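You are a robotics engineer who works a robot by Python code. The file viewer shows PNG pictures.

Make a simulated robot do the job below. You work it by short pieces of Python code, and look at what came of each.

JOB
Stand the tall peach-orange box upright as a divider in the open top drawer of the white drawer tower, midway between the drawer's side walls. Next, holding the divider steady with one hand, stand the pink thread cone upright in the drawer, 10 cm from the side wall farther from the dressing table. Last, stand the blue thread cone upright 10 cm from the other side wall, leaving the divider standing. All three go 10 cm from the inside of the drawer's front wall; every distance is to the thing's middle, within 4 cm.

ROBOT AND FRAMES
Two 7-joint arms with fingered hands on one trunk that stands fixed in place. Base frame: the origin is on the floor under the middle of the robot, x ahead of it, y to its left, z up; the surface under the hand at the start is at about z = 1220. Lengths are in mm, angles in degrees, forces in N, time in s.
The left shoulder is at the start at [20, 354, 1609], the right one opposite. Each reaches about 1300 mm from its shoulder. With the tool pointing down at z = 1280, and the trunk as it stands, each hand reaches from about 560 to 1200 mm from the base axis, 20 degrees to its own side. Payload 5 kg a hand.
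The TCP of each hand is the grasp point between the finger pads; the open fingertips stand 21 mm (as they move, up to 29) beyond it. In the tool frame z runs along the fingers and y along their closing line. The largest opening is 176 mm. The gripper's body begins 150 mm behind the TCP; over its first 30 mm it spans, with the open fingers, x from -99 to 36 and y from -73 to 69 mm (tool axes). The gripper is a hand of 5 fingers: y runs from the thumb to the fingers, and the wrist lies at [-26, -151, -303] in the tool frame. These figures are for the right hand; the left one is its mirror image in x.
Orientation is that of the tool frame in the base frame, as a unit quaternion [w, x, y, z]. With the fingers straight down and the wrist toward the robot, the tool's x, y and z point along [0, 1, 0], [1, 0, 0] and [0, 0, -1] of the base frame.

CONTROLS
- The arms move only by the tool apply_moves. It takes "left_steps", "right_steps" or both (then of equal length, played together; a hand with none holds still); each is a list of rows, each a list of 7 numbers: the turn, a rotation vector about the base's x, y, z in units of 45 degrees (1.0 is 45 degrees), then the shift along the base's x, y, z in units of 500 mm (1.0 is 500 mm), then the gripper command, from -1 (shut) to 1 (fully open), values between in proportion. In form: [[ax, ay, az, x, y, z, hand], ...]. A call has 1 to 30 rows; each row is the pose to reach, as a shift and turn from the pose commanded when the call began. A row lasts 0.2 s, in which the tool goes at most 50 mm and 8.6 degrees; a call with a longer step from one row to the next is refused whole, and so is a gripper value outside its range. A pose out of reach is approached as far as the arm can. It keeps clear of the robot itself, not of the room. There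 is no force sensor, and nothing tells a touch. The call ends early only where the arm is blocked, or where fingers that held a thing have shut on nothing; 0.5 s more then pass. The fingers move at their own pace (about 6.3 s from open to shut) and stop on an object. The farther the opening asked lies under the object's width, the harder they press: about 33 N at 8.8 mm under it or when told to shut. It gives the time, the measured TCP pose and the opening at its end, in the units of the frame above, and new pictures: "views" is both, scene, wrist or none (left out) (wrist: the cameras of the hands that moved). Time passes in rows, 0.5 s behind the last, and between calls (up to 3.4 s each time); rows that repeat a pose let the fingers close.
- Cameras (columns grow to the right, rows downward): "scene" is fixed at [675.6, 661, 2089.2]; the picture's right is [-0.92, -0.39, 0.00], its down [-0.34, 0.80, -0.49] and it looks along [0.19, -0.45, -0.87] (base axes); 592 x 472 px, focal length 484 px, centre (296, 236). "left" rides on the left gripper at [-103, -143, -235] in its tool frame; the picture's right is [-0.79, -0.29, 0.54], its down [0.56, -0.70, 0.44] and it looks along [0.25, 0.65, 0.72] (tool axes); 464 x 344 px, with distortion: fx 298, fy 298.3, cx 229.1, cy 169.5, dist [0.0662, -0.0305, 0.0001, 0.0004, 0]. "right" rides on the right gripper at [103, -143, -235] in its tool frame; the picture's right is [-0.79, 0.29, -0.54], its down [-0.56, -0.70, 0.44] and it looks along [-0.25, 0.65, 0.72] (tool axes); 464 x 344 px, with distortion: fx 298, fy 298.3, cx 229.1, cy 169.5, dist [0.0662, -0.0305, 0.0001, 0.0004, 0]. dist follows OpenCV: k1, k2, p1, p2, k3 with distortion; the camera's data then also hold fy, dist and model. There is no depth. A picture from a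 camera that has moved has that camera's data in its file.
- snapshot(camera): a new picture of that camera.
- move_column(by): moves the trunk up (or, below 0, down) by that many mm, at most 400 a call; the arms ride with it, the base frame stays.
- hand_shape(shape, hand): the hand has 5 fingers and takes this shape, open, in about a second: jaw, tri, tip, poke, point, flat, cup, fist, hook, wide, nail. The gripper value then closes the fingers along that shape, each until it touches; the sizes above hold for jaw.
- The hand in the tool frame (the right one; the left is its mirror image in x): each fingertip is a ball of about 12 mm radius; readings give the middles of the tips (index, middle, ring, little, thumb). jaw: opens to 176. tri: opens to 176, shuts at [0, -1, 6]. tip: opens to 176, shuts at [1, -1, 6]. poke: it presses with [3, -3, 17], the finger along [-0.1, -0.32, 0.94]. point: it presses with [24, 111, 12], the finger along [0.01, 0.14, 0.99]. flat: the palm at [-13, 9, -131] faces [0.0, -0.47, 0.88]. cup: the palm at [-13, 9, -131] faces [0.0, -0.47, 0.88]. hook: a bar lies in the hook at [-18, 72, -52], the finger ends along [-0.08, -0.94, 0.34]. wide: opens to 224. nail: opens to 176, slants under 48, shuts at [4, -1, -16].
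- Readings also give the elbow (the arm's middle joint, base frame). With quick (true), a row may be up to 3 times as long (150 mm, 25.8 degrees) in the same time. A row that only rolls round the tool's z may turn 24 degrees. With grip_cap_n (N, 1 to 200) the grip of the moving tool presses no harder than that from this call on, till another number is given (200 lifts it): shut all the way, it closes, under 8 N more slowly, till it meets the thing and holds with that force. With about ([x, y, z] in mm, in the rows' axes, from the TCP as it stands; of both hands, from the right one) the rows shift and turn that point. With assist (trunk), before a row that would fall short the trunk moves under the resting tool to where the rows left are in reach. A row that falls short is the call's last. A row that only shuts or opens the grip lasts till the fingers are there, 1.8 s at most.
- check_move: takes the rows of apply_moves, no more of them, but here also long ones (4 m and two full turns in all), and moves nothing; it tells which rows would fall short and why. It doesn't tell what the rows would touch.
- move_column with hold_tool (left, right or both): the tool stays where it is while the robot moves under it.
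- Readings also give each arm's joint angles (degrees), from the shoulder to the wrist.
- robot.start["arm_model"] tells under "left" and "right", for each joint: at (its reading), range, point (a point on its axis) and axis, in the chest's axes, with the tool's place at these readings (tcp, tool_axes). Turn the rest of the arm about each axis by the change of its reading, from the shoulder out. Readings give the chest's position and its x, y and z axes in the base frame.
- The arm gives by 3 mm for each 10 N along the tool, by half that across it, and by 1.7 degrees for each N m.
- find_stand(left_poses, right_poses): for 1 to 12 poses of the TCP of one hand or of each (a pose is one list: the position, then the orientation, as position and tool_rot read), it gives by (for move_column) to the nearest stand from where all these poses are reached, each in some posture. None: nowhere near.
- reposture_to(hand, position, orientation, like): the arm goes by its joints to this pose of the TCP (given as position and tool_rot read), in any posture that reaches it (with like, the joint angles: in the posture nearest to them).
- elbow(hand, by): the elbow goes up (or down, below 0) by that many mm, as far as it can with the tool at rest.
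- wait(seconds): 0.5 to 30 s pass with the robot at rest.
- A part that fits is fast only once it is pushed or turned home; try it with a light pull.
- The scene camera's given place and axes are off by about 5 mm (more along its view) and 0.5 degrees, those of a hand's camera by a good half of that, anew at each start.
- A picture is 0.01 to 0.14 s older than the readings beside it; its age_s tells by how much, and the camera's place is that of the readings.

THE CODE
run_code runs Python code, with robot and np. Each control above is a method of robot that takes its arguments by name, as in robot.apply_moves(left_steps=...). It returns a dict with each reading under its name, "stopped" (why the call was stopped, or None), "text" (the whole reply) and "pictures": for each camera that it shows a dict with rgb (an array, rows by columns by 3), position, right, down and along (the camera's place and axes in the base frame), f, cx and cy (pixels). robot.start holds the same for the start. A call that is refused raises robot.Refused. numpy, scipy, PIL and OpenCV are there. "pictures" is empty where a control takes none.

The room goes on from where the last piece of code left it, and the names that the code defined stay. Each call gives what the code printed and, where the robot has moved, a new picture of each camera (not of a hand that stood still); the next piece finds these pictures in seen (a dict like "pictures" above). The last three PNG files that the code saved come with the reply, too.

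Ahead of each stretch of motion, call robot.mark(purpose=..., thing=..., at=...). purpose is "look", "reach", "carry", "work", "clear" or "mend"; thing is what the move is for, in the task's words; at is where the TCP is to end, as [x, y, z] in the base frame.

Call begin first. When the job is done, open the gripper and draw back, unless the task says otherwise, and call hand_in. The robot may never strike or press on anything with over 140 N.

Request:
begin()

```text
The code runs in /workdir/runs/start0.
time: 0.0
left_position: [649.5, 409.6, 1491.2]
left_tool_rot: [-0.002, 0.707, 0.707, 0.001]
left_gripper_width: 175.5
left_shape: jaw
left_fingertips: [[-10.8, 100.1, 7.1], [19.0, 100.1, 7.1], [48.8, 101.3, -0.8], [75.0, 97.7, -31.9], [0.4, -101.0, 4.9]]
left_joint angles: [70.8, 59.3, -39.4, 126.5, 67.9, -103.2, 52.3]
left_elbow: [290.0, 769.0, 1542.9]
right_position: [791.1, -69.9, 1463.6]
right_tool_rot: [0.001, 0.707, 0.707, -0.001]
right_gripper_width: 175.7
right_shape: jaw
right_fingertips: [[11.1, 99.8, 6.1], [-18.8, 100.0, 6.8], [-48.4, 101.2, 0.3], [-75.4, 97.4, -32.3], [-0.7, -101.4, 4.6]]
right_joint angles: [93.3, 23.6, -74.5, 100.8, -120.8, 95.7, -108.7]
right_elbow: [489.5, -524.5, 1648.0]
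trunk travel left (down, up): [-766.0, 35.0]
chest position: [24.2, 0.2, 1608.7]
chest axes: [[0.9999, -0.0003, -0.0147], [0.0003, 1.0, -0.0001], [0.0147, 0.0001, 0.9999]]
at 0 s; pictures: scene, right, left
```

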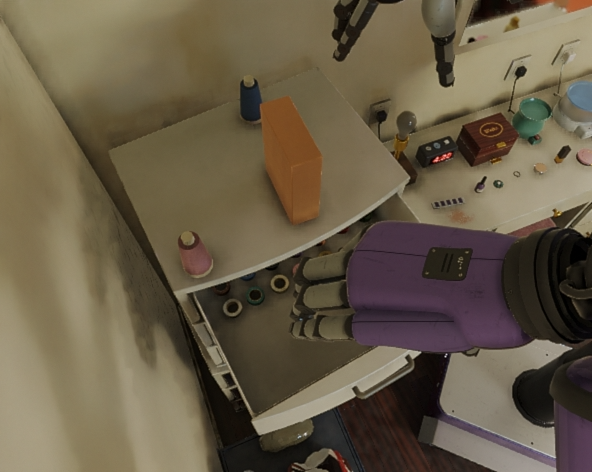

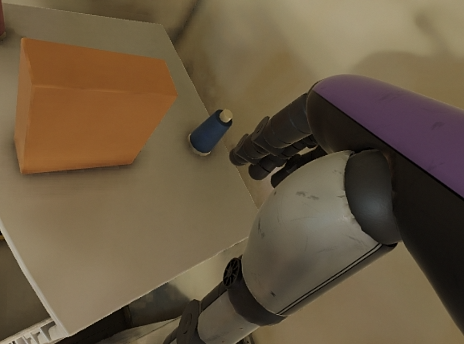

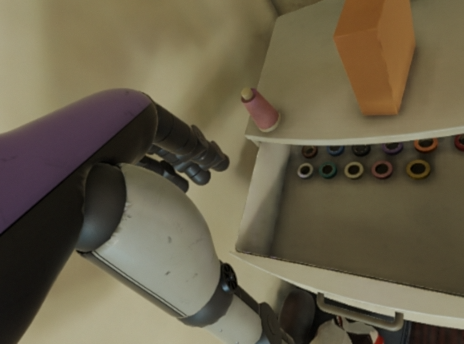

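```python
from PIL import Image
import cv2, json
S=robot.start
print(S.keys())
for k,v in S['pictures'].items():
    print(k,{a:b for a,b in v.items() if a!='rgb'})
    im=Image.fromarray(v['rgb']); im.resize((im.width*3,im.height*3),Image.BICUBIC).save(f'{k}0.png')
print(S['arm_model'])
```

```text
dict_keys(['stopped', 'text', 'time', 'left_position', 'left_tool_rot', 'left_gripper_width', 'left_shape', 'left_fingertips', 'left_joint angles', 'left_elbow', 'right_position', 'right_tool_rot', 'right_gripper_width', 'right_shape', 'right_fingertips', 'right_joint angles', 'right_elbow', 'trunk travel left (down, up)', 'chest position', 'chest axes', 'pictures', 'arm_model'])
scene {'position': array([ 675.6,  661. , 2089.2]), 'right': array([-0.9206, -0.3904,  0.    ]), 'down': array([-0.3411,  0.8045, -0.4862]), 'along': array([ 0.1898, -0.4476, -0.8739]), 'f': 484.0, 'cx': 296.0, 'cy': 236.0, 'age_s': 0.044}
right {'position': array([ 647.6,   33.4, 1699.2]), 'right': array([ 0.2866, -0.7909,  0.5406]), 'down': array([-0.7027, -0.5572, -0.4426]), 'along': array([ 0.6513, -0.253 , -0.7154]), 'f': 298.0, 'cx': 229.1, 'cy': 169.5, 'fy': 298.3, 'dist': array([ 0.0662, -0.0305,  0.0001,  0.0004,  0.    ]), 'model': 'radial', 'age_s': 0.033}
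left {'position': array([ 508.3,  305.8, 1726.5]), 'right': array([-0.2885, -0.7899, -0.5411]), 'down': array([-0.7033,  0.5583, -0.44  ]), 'along': array([ 0.6497,  0.2535, -0.7166]), 'f': 298.0, 'cx': 229.1, 'cy': 169.5, 'fy': 298.3, 'dist': array([ 0.0662, -0.0305,  0.0001,  0.0004,  0.    ]), 'model': 'radial', 'age_s': 0.021}
{'left': {'at': [70.81, 59.31, -39.41, 126.52, 67.88, -103.16, 52.32], 'range': [[-66.0, 170.0], [-23.0, 147.0], [-147.0, 147.0], [2.0, 144.0], [-164.0, 164.0], [-115.0, 115.0], [-172.0, 172.0]], 'point': [[-3.4, 268.2, 0.4], [-3.4, 353.9, 0.4], [69.2, 482.7, -23.7], [266.4, 771.3, -59.2], [345.1, 675.7, 29.0], [446.5, 433.7, 200.2], [480.8, 433.9, 157.2]], 'axis': [[0.0, -1.0, -0.0001], [0.315, -0.0001, 0.9491], [-0.4844, -0.8599, 0.1607], [0.4305, -0.3942, -0.8119], [-0.3237, 0.7723, -0.5466], [-0.6184, -0.6099, -0.4955], [-0.6236, -0.0028, 0.7817]], 'slides': [False, False, False, False, False, False, False], 'tcp': [605.6, 408.5, -98.2], 'tool_axes': [[-0.0005, 1.0, 0.0031], [0.9996, 0.0004, 0.0276], [0.0276, 0.0032, -0.9996]]}, 'right': {'at': [93.32, 23.62, -74.47, 100.85, -120.84, 95.74, -108.74], 'range': [[-66.0, 170.0], [-23.0, 147.0], [-147.0, 147.0], [2.0, 144.0], [-164.0, 164.0], [-115.0, 115.0], [-172.0, 172.0]], 'point': [[-3.4, -268.6, 0.3], [-3.4, -354.3, 0.3], [133.5, -414.3, 10.2], [466.2, -521.9, 44.2], [529.3, -391.3, 89.6], [588.0, -96.1, 176.5], [622.4, -96.1, 133.5]], 'axis': [[0.0, -1.0, -0.0001], [0.0724, 0.0001, -0.9974], [0.9138, -0.4007, 0.0663], [-0.1767, -0.2454, 0.9532], [0.1872, 0.9424, 0.2773], [-0.7391, 0.3211, -0.5922], [0.6251, -0.0006, -0.7805]], 'slides': [False, False, False, False, False, False, False], 'tcp': [747.6, -70.0, -121.6], 'tool_axes': [[0.0002, 1.0, -0.0006], [0.9996, -0.0002, 0.0295], [0.0295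, -0.0006, -0.9996]]}}
at 0 s; pictures: scene0.png, right0.png, left0.png
```

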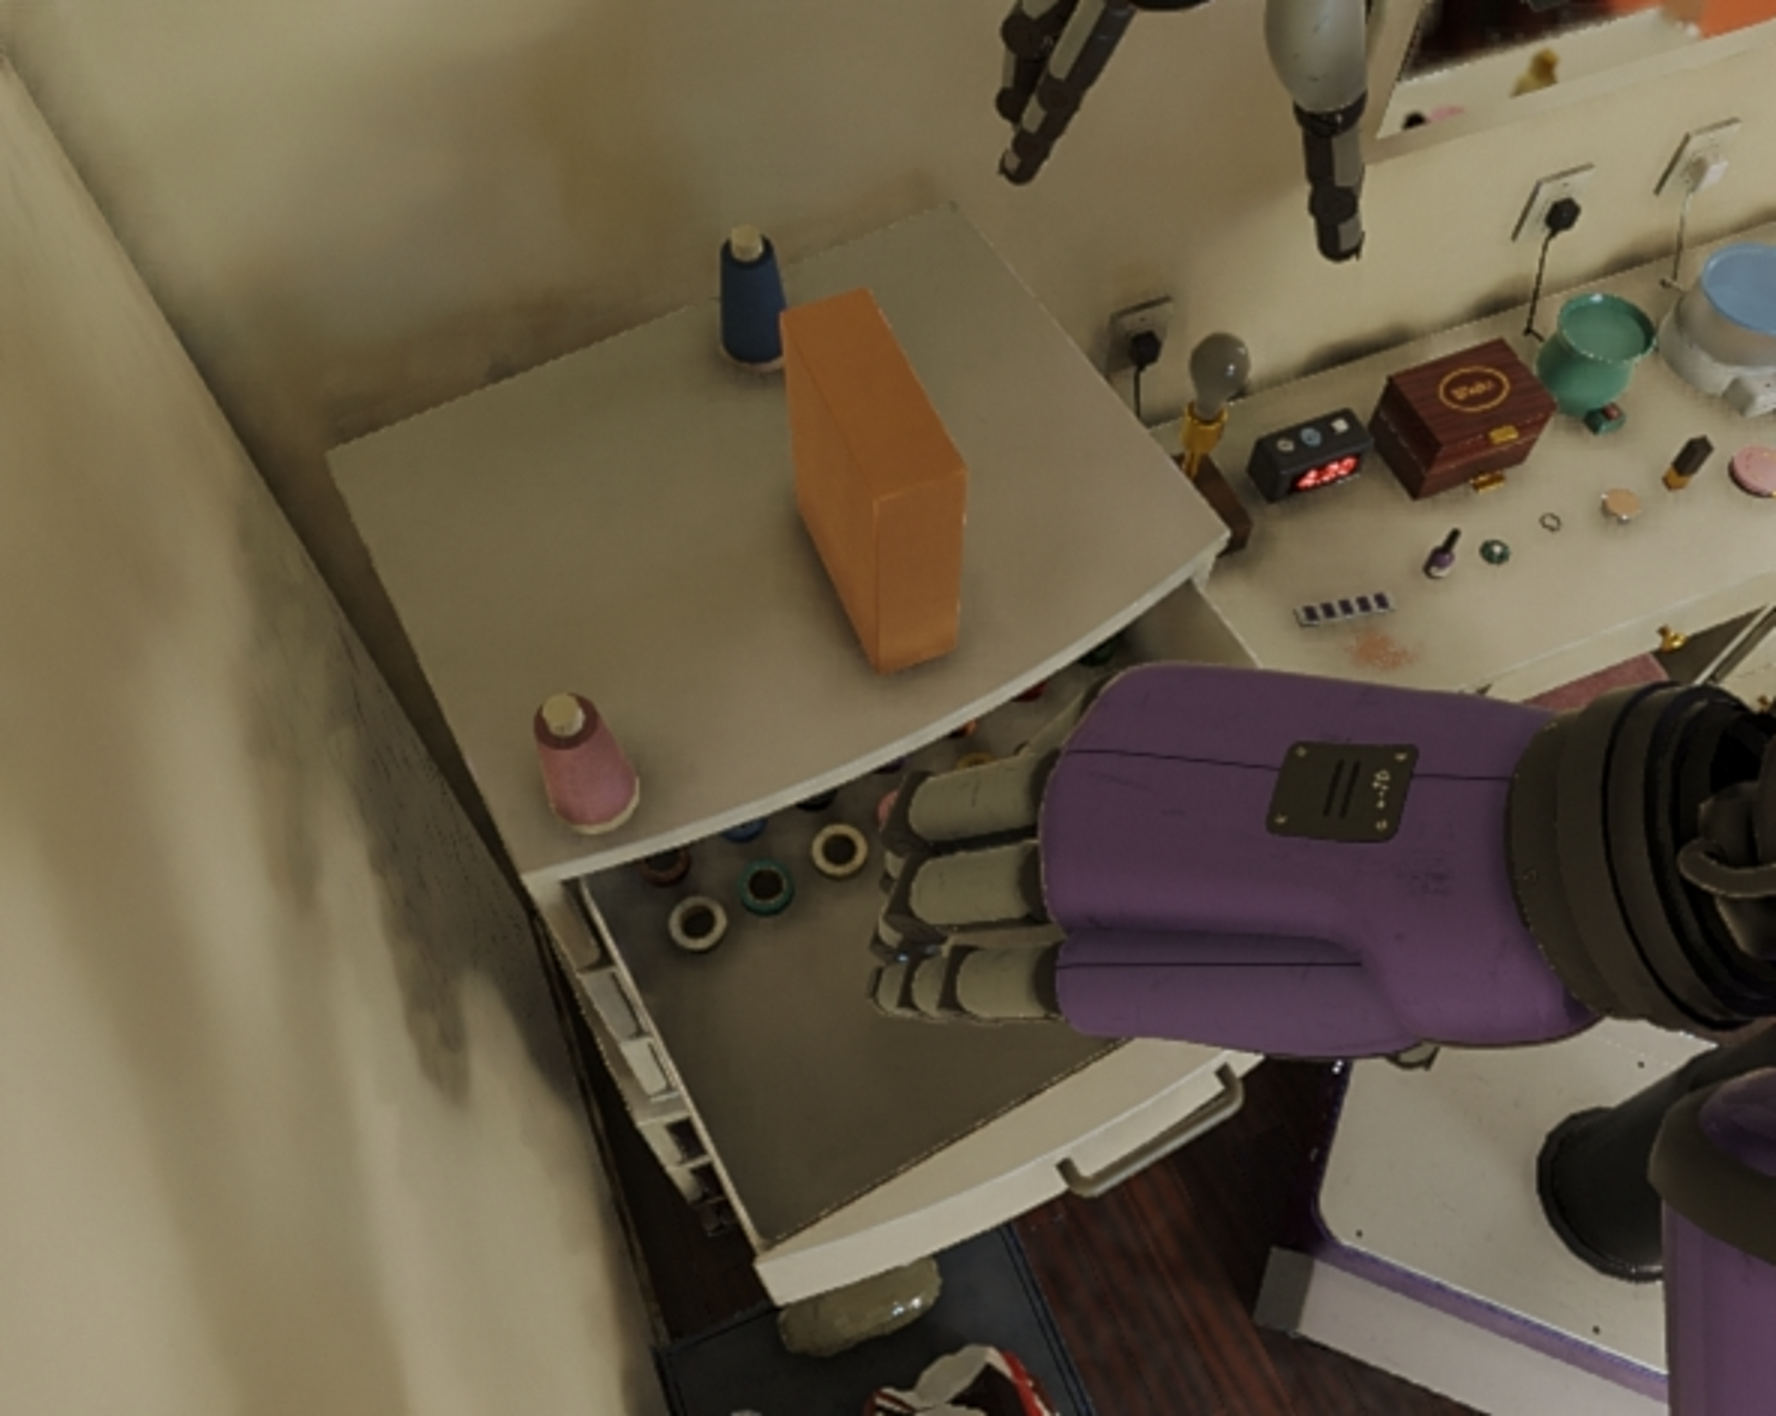

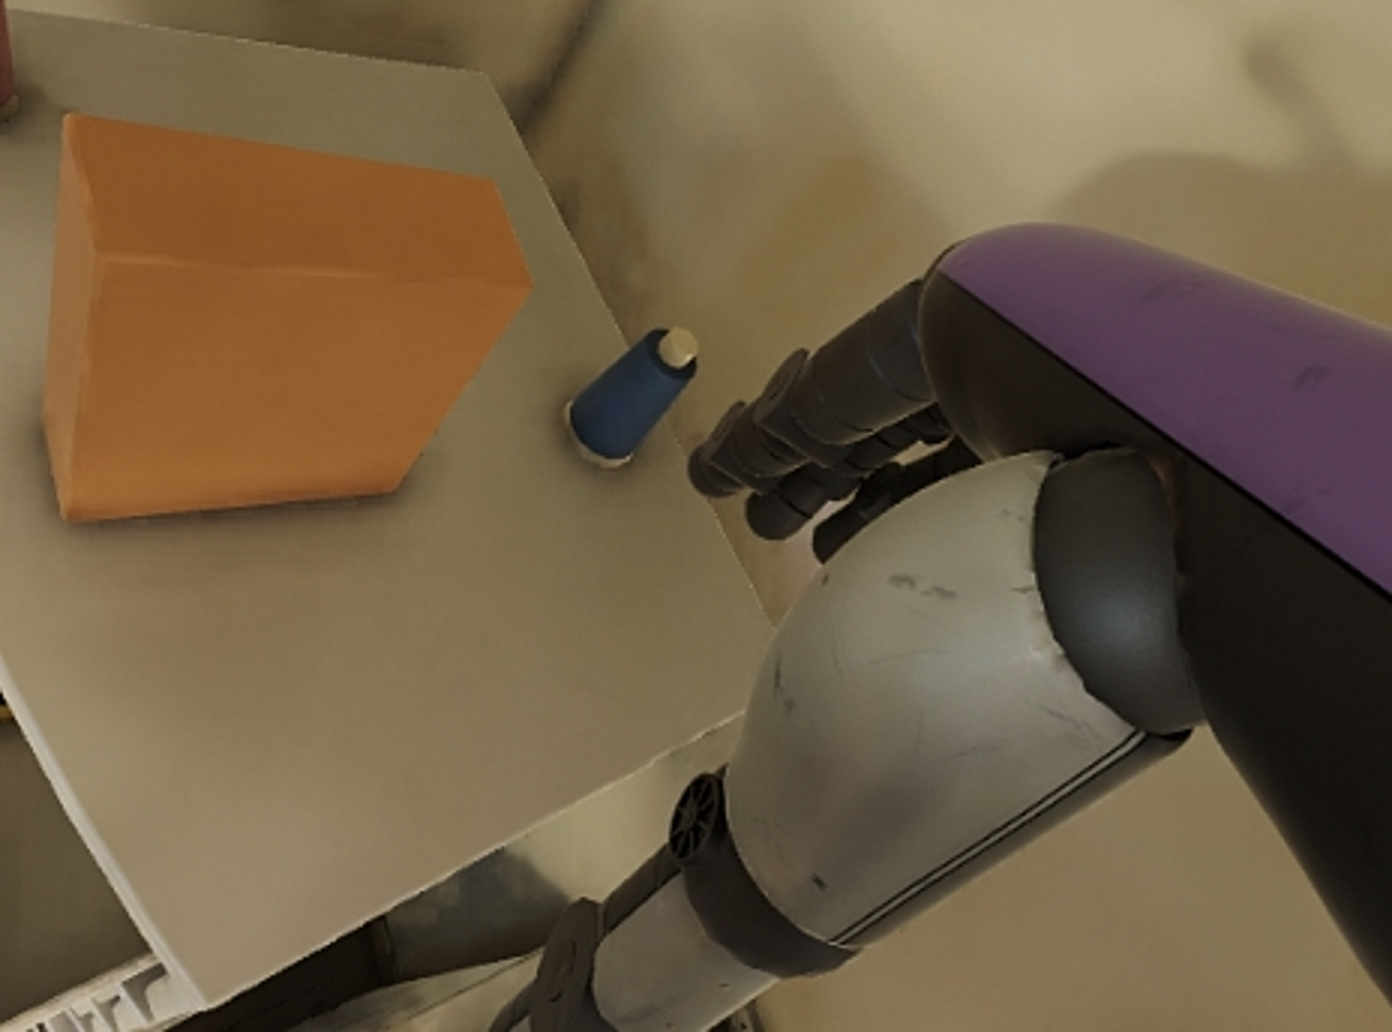

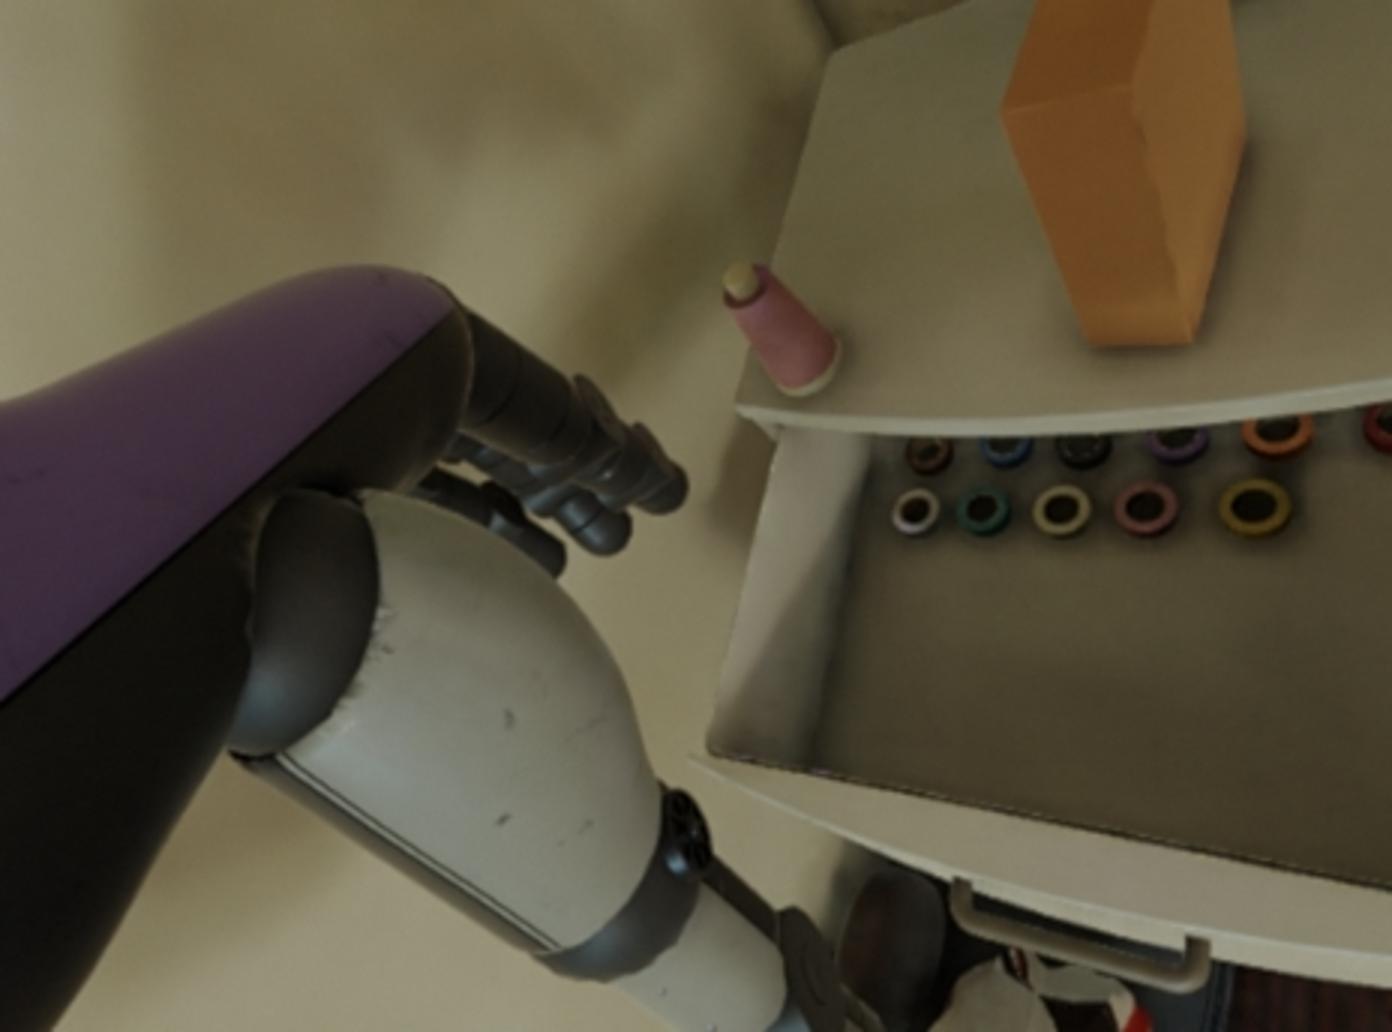

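```python
from scipy.spatial.transform import Rotation as Rot
np.set_printoptions(precision=1,suppress=True,linewidth=160)
P0=S['pictures']
def ray(c,u,v):
    if 'dist' in c and c.get('dist') is not None:
        K=np.array([[c['f'],0,c['cx']],[0,c['fy'],c['cy']],[0,0,1.]])
        x,y=cv2.undistortPoints(np.array([[[u,v]]],float),K,np.array(c['dist']))[0,0]
    else:
        x,y=(u-c['cx'])/c['f'],(v-c['cy'])/c['f']
    d=np.array(c['along'])+x*np.array(c['right'])+y*np.array(c['down'])
    return np.array(c['position'],float),d/np.linalg.norm(d)
def proj(c,p):
    p=np.atleast_2d(np.array(p,float))-c['position']
    X=np.stack([p@c['right'],p@c['down'],p@c['along']],1)
    if 'dist' in c and c.get('dist') is not None:
        K=np.array([[c['f'],0,c['cx']],[0,c['fy'],c['cy']],[0,0,1.]])
        return cv2.projectPoints(X,np.zeros(3),np.zeros(3),K,np.array(c['dist']))[0][:,0]
    return np.stack([c['cx']+c['f']*X[:,0]/X[:,2],c['cy']+c['f']*X[:,1]/X[:,2]],1)
def onz(c,u,v,z):
    o,d=ray(c,u,v); return o+d*(z-o[2])/d[2]
def tri(obs):
    A=np.zeros((3,3));b=np.zeros(3);rs=[]
    for c,u,v in obs:
        o,d=ray(c,u,v);M=np.eye(3)-np.outer(d,d);A+=M;b+=M@o;rs.append((o,M))
    p=np.linalg.solve(A,b)
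    return p,np.array([np.linalg.norm(M@(p-o)) for o,M in rs])
s,l,r=P0['scene'],P0['left'],P0['right']
def T(name,*obs,k=3):
    print(name,*tri([(c,u/k,v/k) for c,u,v in obs]))
T('top back far',(s,328,455),(l,832,52),(r,487,73))
T('top front far',(s,527,878),(l,738,405))
T('top front near',(s,1230,535),(r,212,1005))
T('pink top',(s,562,712),(l,738,278))
T('blue top',(s,745,238),(r,680,345))
T('box top front far',(s,877,499),(l,1002,110),(r,68,115))
T('box top front near',(s,966,468),(l,1133,88),(r,100,260))
T('box top back far',(s,781,315),(r,495,181))
T('box top back near',(s,866,288),(r,533,287))
T('box bot front far',(s,881,675),(l,1093,345),(r,43,415))
T('box bot front near',(s,955,650),(l,1193,343),(r,66,521))
T('drawer inner front far top',(s,765,1243),(l,708,750))
for n,u,v in [('bf',328,455),('ff',527,878),('fn',1230,535),('bn',955,203)]:
    print(n,onz(s,u/3,v/3,1220))
for a,b in [((697,922),(916,511)),((766,885),(984,510)),((838,850),(1061,510))]:
    T('spool',(s,*a),(l,*b))
T('handle1',(s,1065,1165),(l,960,882))
T('handle2',(s,1225,1070),(l,1197,940))
```

```text
top back far [1343.3  176.1 1222.6] [4.7 4.5 6.8]
top front far [1036.7  415.4 1208.1] [3.6 3.6]
top front near [ 693.3  -23.2 1211.4] [3.1 3.1]
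pink top [1021.3  348.  1325.8] [1. 1.]
blue top [1090.2  -48.3 1332.8] [2.1 2.1]
box top front far [ 880.8  193.4 1420.6] [1.3 2.8 3.3]
box top front near [ 841.3  152.6 1418.4] [0.5 2.6 2.2]
box top back far [ 994.4   83.4 1420. ] [3.6 3.6]
box top back near [ 954.    42.5 1419.6] [2.6 2.6]
box bot front far [ 879.2  194.2 1225.3] [2.3 3.2 3.4]
box bot front near [ 840.7  153.9 1222.5] [2.6 2.  2.5]
drawer inner front far top [ 800.9  557.1 1176.5] [2.5 2.5]
bf [1341.2  179.5 1220. ]
ff [1029.3  421.6 1220. ]
fn [ 690.1  -15.9 1220. ]
bn [1003.6 -258.3 1220. ]
spool [ 966.7  350.8 1040.1] [2.7 2.7]
spool [ 930.9  302.9 1039.5] [2.3 2.3]
spool [ 891.   255.1 1042.4] [2.5 2.5]
handle1 [ 651.9  439.5 1158.1] [3.9 3.9]
handle2 [ 578.   343.8 1161.5] [4.6 4.6]
at 0 s; pictures: none, as the robot has not moved
```

```python
def crop(c,x0,y0,x1,y1,k,name,gam=0.7,pts=None,lines=None):
    a=c['rgb'][y0:y1,x0:x1].astype(float)/255
    a=(a**gam*255).astype(np.uint8)
    a=cv2.resize(a,None,fx=k,fy=k,interpolation=cv2.INTER_CUBIC)
    if pts is not None:
        for q in proj(c,pts):
            cv2.circle(a,(int((q[0]-x0)*k),int((q[1]-y0)*k)),3,(255,0,0),-1)
    if lines is not None:
        for p,q in lines:
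            pp=proj(c,np.linspace(p,q,12))
            cv2.polylines(a,[((pp-[x0,y0])*k).astype(np.int32)],False,(0,255,0),1)
    Image.fromarray(a).save(name)
crop(s,150,210,330,460,6,'a.png')
crop(l,220,70,464,344,5,'b.png')
crop(s,0,0,300,472,3,'c.png',gam=0.55)
```

```text
at 0 s; pictures: a.png, b.png, c.png
```

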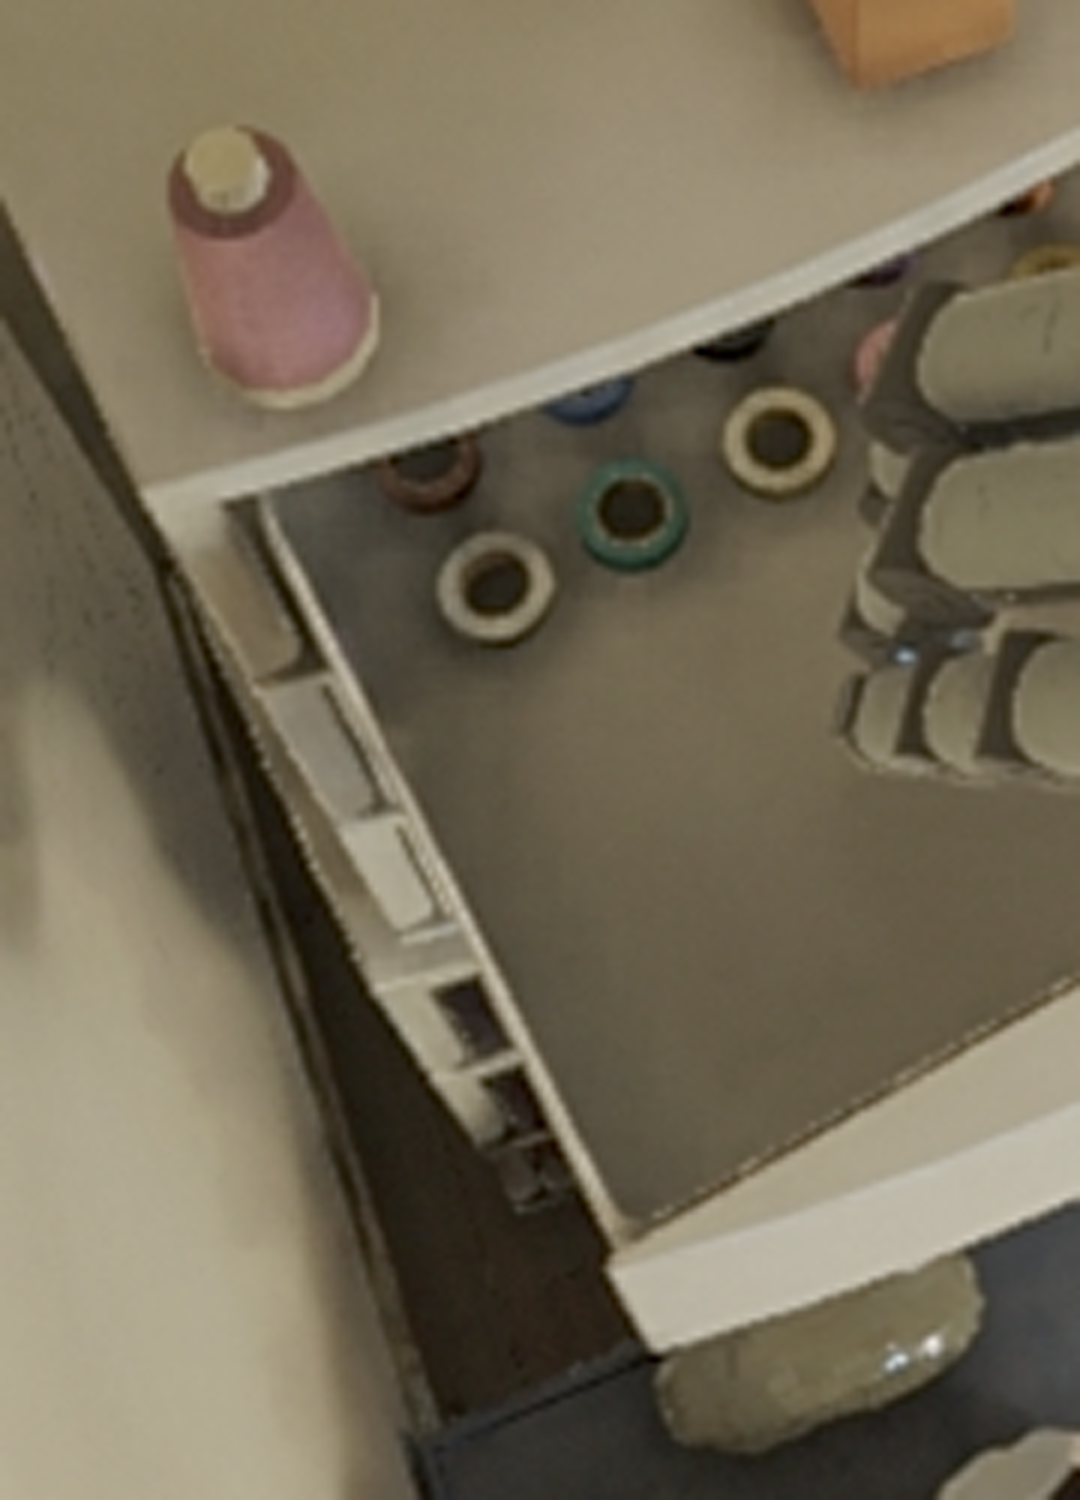

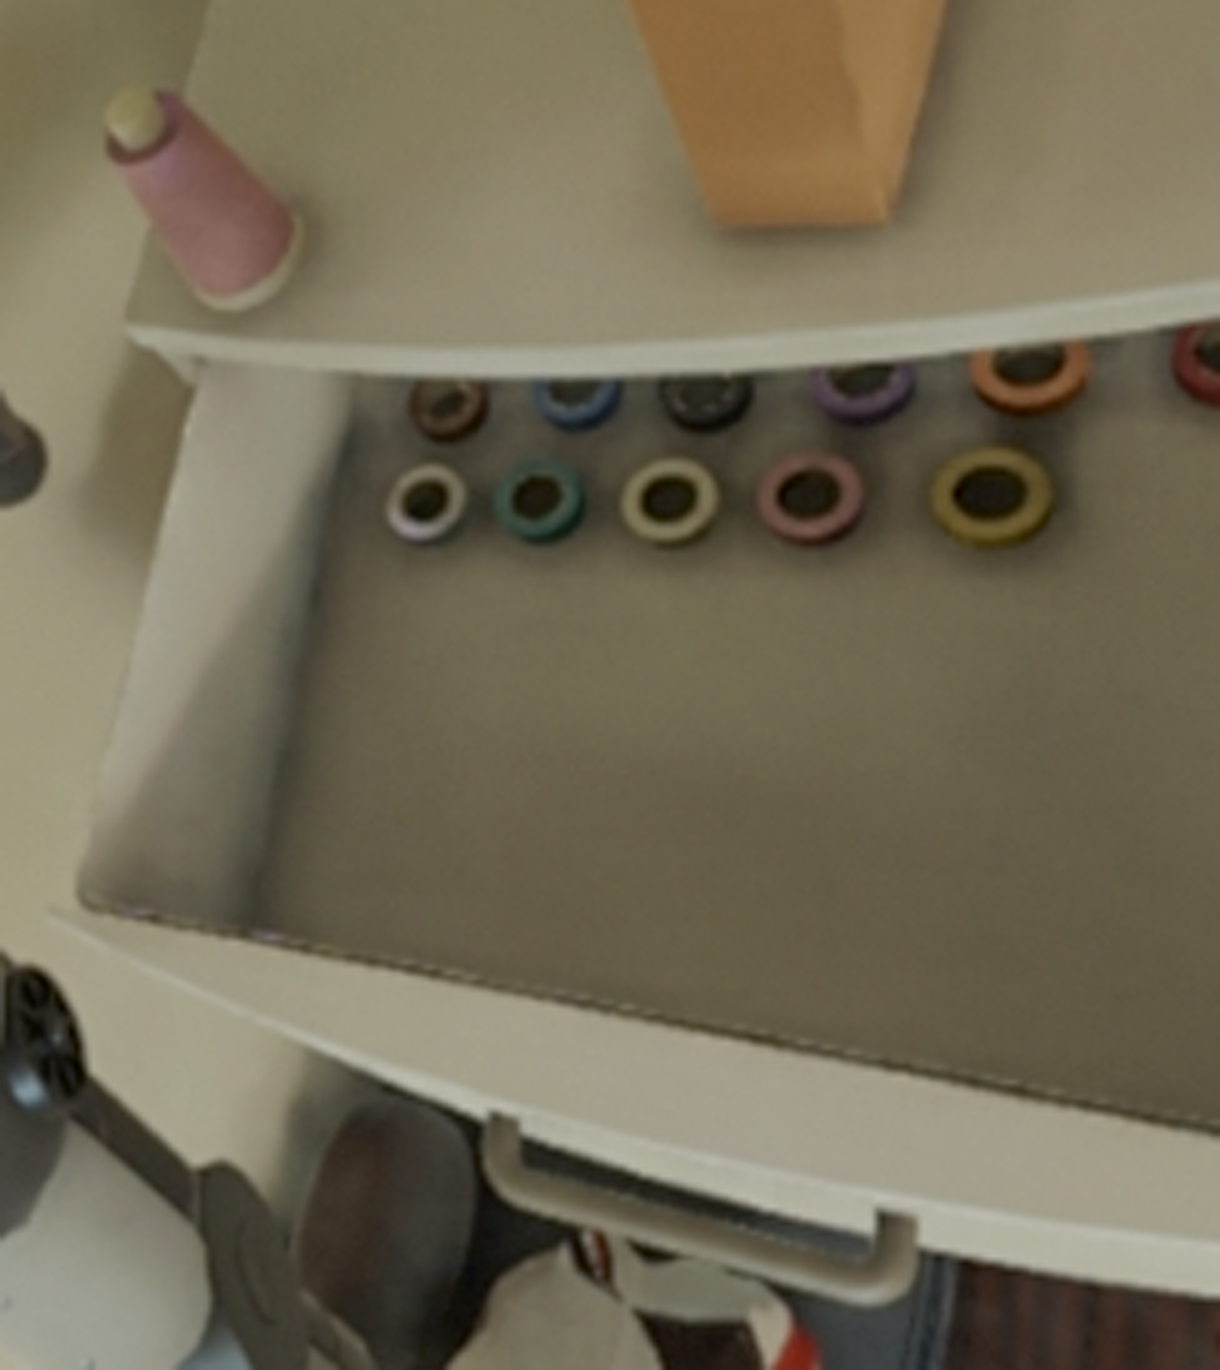

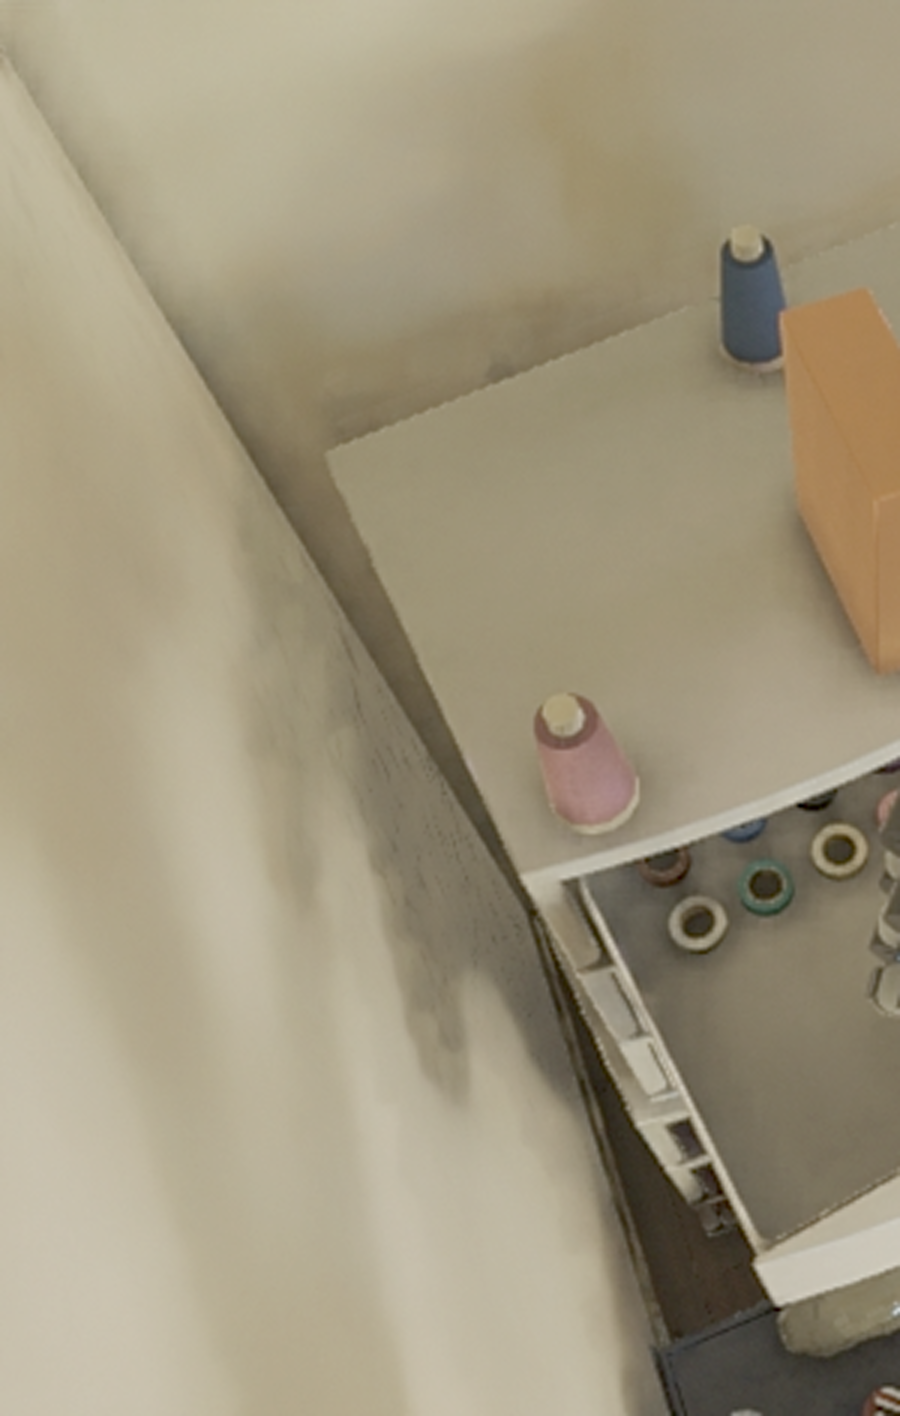

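```python
for u,v in [(548,925),(600,1095),(672,1340)]:
    print('skirt floor',onz(s,u/3,v/3,0))
for u,v in [(532,915),(587,1095),(657,1345)]:
    print('skirt top',onz(s,u/3,v/3,100))
# wall corner line: vertical; intersect planes from 3 cameras
def vline(obs):
    A=[];b=[]
    for c,u,v in obs:
        o,d=ray(c,u/3,v/3);n=np.array([-d[1],d[0]]);n/=np.linalg.norm(n);A.append(n);b.append(n@o[:2])
    A=np.array(A);b=np.array(b);p=np.linalg.lstsq(A,b,rcond=None)[0];return p,A@p-b
print(vline([(s,10,65),(s,200,375),(s,330,590),(s,480,840),(r,590,10),(r,530,120),(l,815,5),(l,832,42)]))
th=np.radians(-37.6)
B=np.array([np.cos(th),np.sin(th),0]);A_=np.array([-np.sin(th),np.cos(th),0]);Z=np.array([0,0,1.])
def tw(p): p=np.array(p);return np.array([p@B,p@A_,p[2]])
def wt(b,a,z): return b*B+a*A_+z*Z
for n,u,v in [('bf',328,455),('ff',527,878),('fn',1230,535),('bn',955,203),('fmid',900,730)]:
    print(n,tw(onz(s,u/3,v/3,1220)))
for n,u,v in [('bf',487,73),('fn',212,1005),('side',740,712),('back',775,625),('farside',10,10),('front',5,660)]:
    print('r',n,tw(onz(r,u/3,v/3,1220)))
for n,u,v in [('bf',832,52),('ff',738,405),('fmid',1200,400),('fmid',1390,380)]:
    print('l',n,tw(onz(l,u/3,v/3,1220)))
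for z in (1170,1180,1190,1200):
    print(z)
    for u,v in [(765,1243),(1120,1040),(582,880),(1195,585),(1255,660),(757,1263),(1230,1050)]:
        print('  s',tw(onz(s,u/3,v/3,z)))
    for u,v in [(708,750),(1390,885),(780,430),(693,757),(1390,955)]:
        print('  l',tw(onz(l,u/3,v/3,z)))
```

```text
skirt floor [1457.8  140.2    0. ]
skirt floor [1261.6  336.8    0. ]
skirt floor [1018.7  585.3    0. ]
skirt top [1449.3  160.8  100. ]
skirt top [1249.9  359.2  100. ]
skirt top [1017.   601.4  100. ]
(array([1486. ,  146.4]), array([-1.6, -0. ,  0.2, -0.5, -1. , -1.5,  2.9,  1.3]))
bf [ 953.1  960.5 1220. ]
ff [ 558.2  962.1 1220. ]
fn [ 556.4  408.5 1220. ]
bn [ 952.7  407.7 1220. ]
fmid [ 534.3  699.7 1220. ]
r bf [ 968.1  970.8 1220. ]
r fn [ 564.9  406.4 1220. ]
r side [ 897.9  405.2 1220. ]
r back [ 966.4  448.  1220. ]
r farside [ 639.1  969.  1220. ]
r front [ 536.   578.3 1220. ]
l bf [ 957.2  955.5 1220. ]
l ff [ 563.9  952.7 1220. ]
l fmid [ 534.8  628.  1220. ]
l fmid [ 538.   544.5 1220. ]
1170
  s [ 293.1  929.9 1170. ]
  s [ 291.5  674.8 1170. ]
  s [ 563.   931.6 1170. ]
  s [ 556.   428.9 1170. ]
  s [ 479.7  428.9 1170. ]
  s [ 285.4  939.3 1170. ]
  s [ 251.5  617.1 1170. ]
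  l [ 298.1  934.9 1170. ]
  l [ 295.8  549.3 1170. ]
  l [ 568.6  941.4 1170. ]
  l [ 291.2  946.4 1170. ]
  l [ 265.8  550.1 1170. ]
1180
  s [ 291.4  930.  1180. ]
  s [ 289.8  677.6 1180. ]
  s [ 558.3  931.6 1180. ]
  s [ 551.3  434.4 1180. ]
  s [ 475.9  434.4 1180. ]
  s [ 283.7  939.2 1180. ]
  s [ 250.2  620.5 1180. ]
  l [ 296.6  928.1 1180. ]
  l [ 294.4  549.4 1180. ]
  l [ 562.3  934.4 1180. ]
  l [ 289.9  939.3 1180. ]
  l [ 264.9  550.2 1180. ]
1190
  s [ 289.6  930.1 1190. ]
  s [ 288.   680.5 1190. ]
  s [ 553.7  931.7 1190. ]
  s [ 546.7  439.9 1190. ]
  s [ 472.1  439.9 1190. ]
  s [ 282.   939.2 1190. ]
  s [ 248.9  624.  1190. ]
  l [ 295.1  921.2 1190. ]
  l [ 293.   549.5 1190. ]
  l [ 556.   927.4 1190. ]
  l [ 288.5  932.3 1190. ]
  l [ 264.   550.2 1190. ]
1200
  s [ 287.9  930.1 1200. ]
  s [ 286.3  683.3 1200. ]
  s [ 549.   931.7 1200. ]
  s [ 542.1  445.4 1200. ]
  s [ 468.3  445.4 1200. ]
  s [ 280.4  939.1 1200. ]
  s [ 247.6  627.5 1200. ]
  l [ 293.7  914.3 1200. ]
  l [ 291.5  549.5 1200. ]
  l [ 549.6  920.4 1200. ]
  l [ 287.2  925.2 1200. ]
  l [ 263.1  550.3 1200. ]
at 0 s; pictures: none, as the robot has not moved
```

```python
def tile(items,name):
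    ims=[]
    for it in items:
        crop(*it[:6],'/tmp/_t.png',**(it[6] if len(it)>6 else {}));ims.append(np.array(Image.open('/tmp/_t.png')))
    H=max(i.shape[0] for i in ims)
    Image.fromarray(np.hstack([np.pad(i,((0,H-i.shape[0]),(0,0),(0,0))) for i in ims])).save(name)
tile([(s,170,222,220,282,12),(l,235,80,285,140,12)],'a.png')
tile([(s,225,70,275,130,12),(r,185,102,235,162,12)],'b.png')
crop(s,320,0,480,100,8,'c.png')
def ona(c,u,v,a):
    o,d=ray(c,u,v); return tw(o+d*(a-o@A_)/(d@A_))
for u,v in [(350,430),(315,610),(262,900)]:
    print(ona(l,220+u/5,70+v/5,930))
for u,v in [(916,511),(984,510),(1061,510),(1146,508),(1255,506)]:
    print(tw(onz(l,u/3,v/3,1040)))
```

```text
[ 610.2  930.  1023.3]
[ 497.7  930.  1021.2]
[ 337.4  930.  1015.9]
[ 554.8  867.8 1040. ]
[ 555.   807.7 1040. ]
[ 554.2  746.3 1040. ]
[ 555.1  685.7 1040. ]
[ 555.6  617.  1040. ]
at 0 s; pictures: _t.png, b.png, c.png
```

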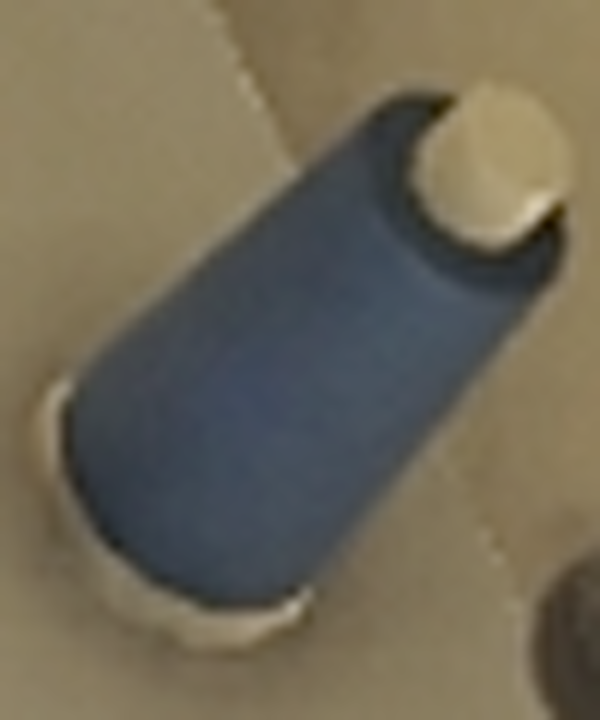

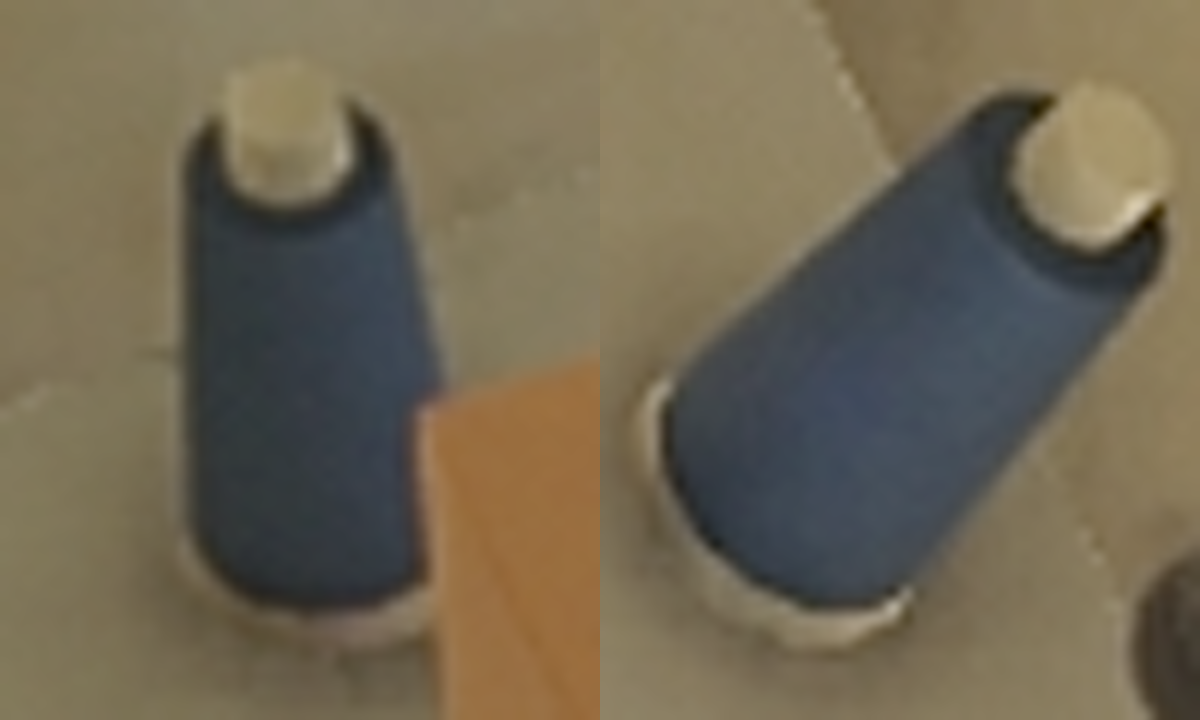

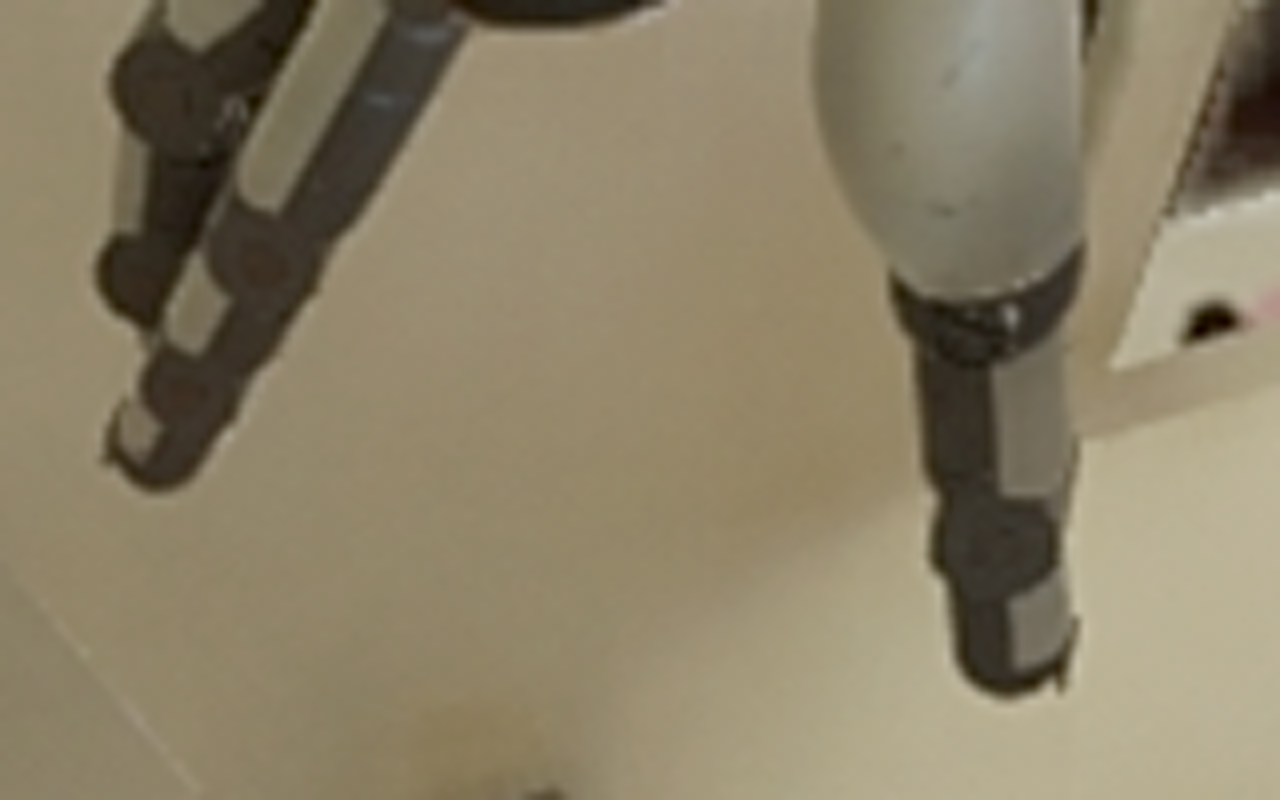

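```python
def cropa(c,x0,y0,x1,y1,k,gam=0.7,pts=None,lines=None,polys=None):
    a=c['rgb'][y0:y1,x0:x1].astype(float)/255
    a=(a**gam*255).astype(np.uint8)
    a=cv2.resize(a,None,fx=k,fy=k,interpolation=cv2.INTER_CUBIC)
    if pts is not None:
        for q in proj(c,pts):
            cv2.circle(a,(int((q[0]-x0)*k),int((q[1]-y0)*k)),3,(255,0,0),-1)
    for p,q in (lines or []):
        pp=proj(c,np.linspace(p,q,12))
        cv2.polylines(a,[((pp-[x0,y0])*k).astype(np.int32)],False,(0,255,0),1)
    for pl in (polys or []):
        cv2.polylines(a,[((proj(c,pl)-[x0,y0])*k).astype(np.int32)],True,(0,255,255),1)
    return a
def save(name,*ims):
    H=max(i.shape[0] for i in ims)
    Image.fromarray(np.hstack([np.pad(i,((0,H-i.shape[0]),(0,0),(0,0))) for i in ims])).save(name)
save('a.png',cropa(s,170,222,220,282,12),cropa(l,235,80,285,140,12))
def Rq(q): return Rot.from_quat([q[1],q[2],q[3],q[0]])
def qR(R): q=R.as_quat(); return [float(q[3]),float(q[0]),float(q[1]),float(q[2])]
def tips(rd,h): return np.array(rd[h+'_position'])+Rq(rd[h+'_tool_rot']).apply(np.array(rd[h+'_fingertips']))
print((proj(s,tips(S,'right'))-[320,0])*8)
print(proj(r,tips(S,'right'))*3, proj(l,tips(S,'left'))*3)
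def ori(yaw,roll=0,pitch=0):
    # yaw: direction of tool y; roll>0: wrist leans to tool +x; pitch>0: wrist leans to tool -y
    y=np.array([np.cos(np.radians(yaw)),np.sin(np.radians(yaw)),0]);z=np.array([0,0,-1.]);x=np.cross(y,z)
    return Rot.from_matrix(np.stack([x,y,z],1))*Rot.from_euler('y',-roll,degrees=True)*Rot.from_euler('x',-pitch,degrees=True)
print(ori(0,20).apply([0,0,-100]),ori(0,0,20).apply([0,0,-100]))
for yaw,roll in [(0,0),(30,0),(45,0),(45,10),(45,15),(45,20),(30,20),(60,20)]:
    res=robot.find_stand(right_poses=[[1090,-48,1295]+qR(ori(yaw,roll))])
    print(yaw,roll,res['text'])
```

```text
[[ 158.4  426.6]
 [ 201.   349.3]
 [ 240.9  248.7]
 [ 308.    65.4]
 [1006.4  626.5]]
[[ 717.5  476.7]
 [ 774.5  518.9]
 [ 840.5  549.9]
 [ 947.5  560.7]
 [ 543.7 1054. ]] [[ 657.4  480.6]
 [ 599.6  522.3]
 [ 530.8  552.3]
 [ 427.4  563.4]
 [ 833.7 1060.3]]
[ 0.  34.2 94. ] [-34.2   0.   94. ]
0 0 by: None
30 0 by: None
45 0 by: None
45 10 by: None
45 15 by: None
45 20 by: None
30 20 by: None
60 20 by: None
at 0 s; pictures: scene, a.png
```

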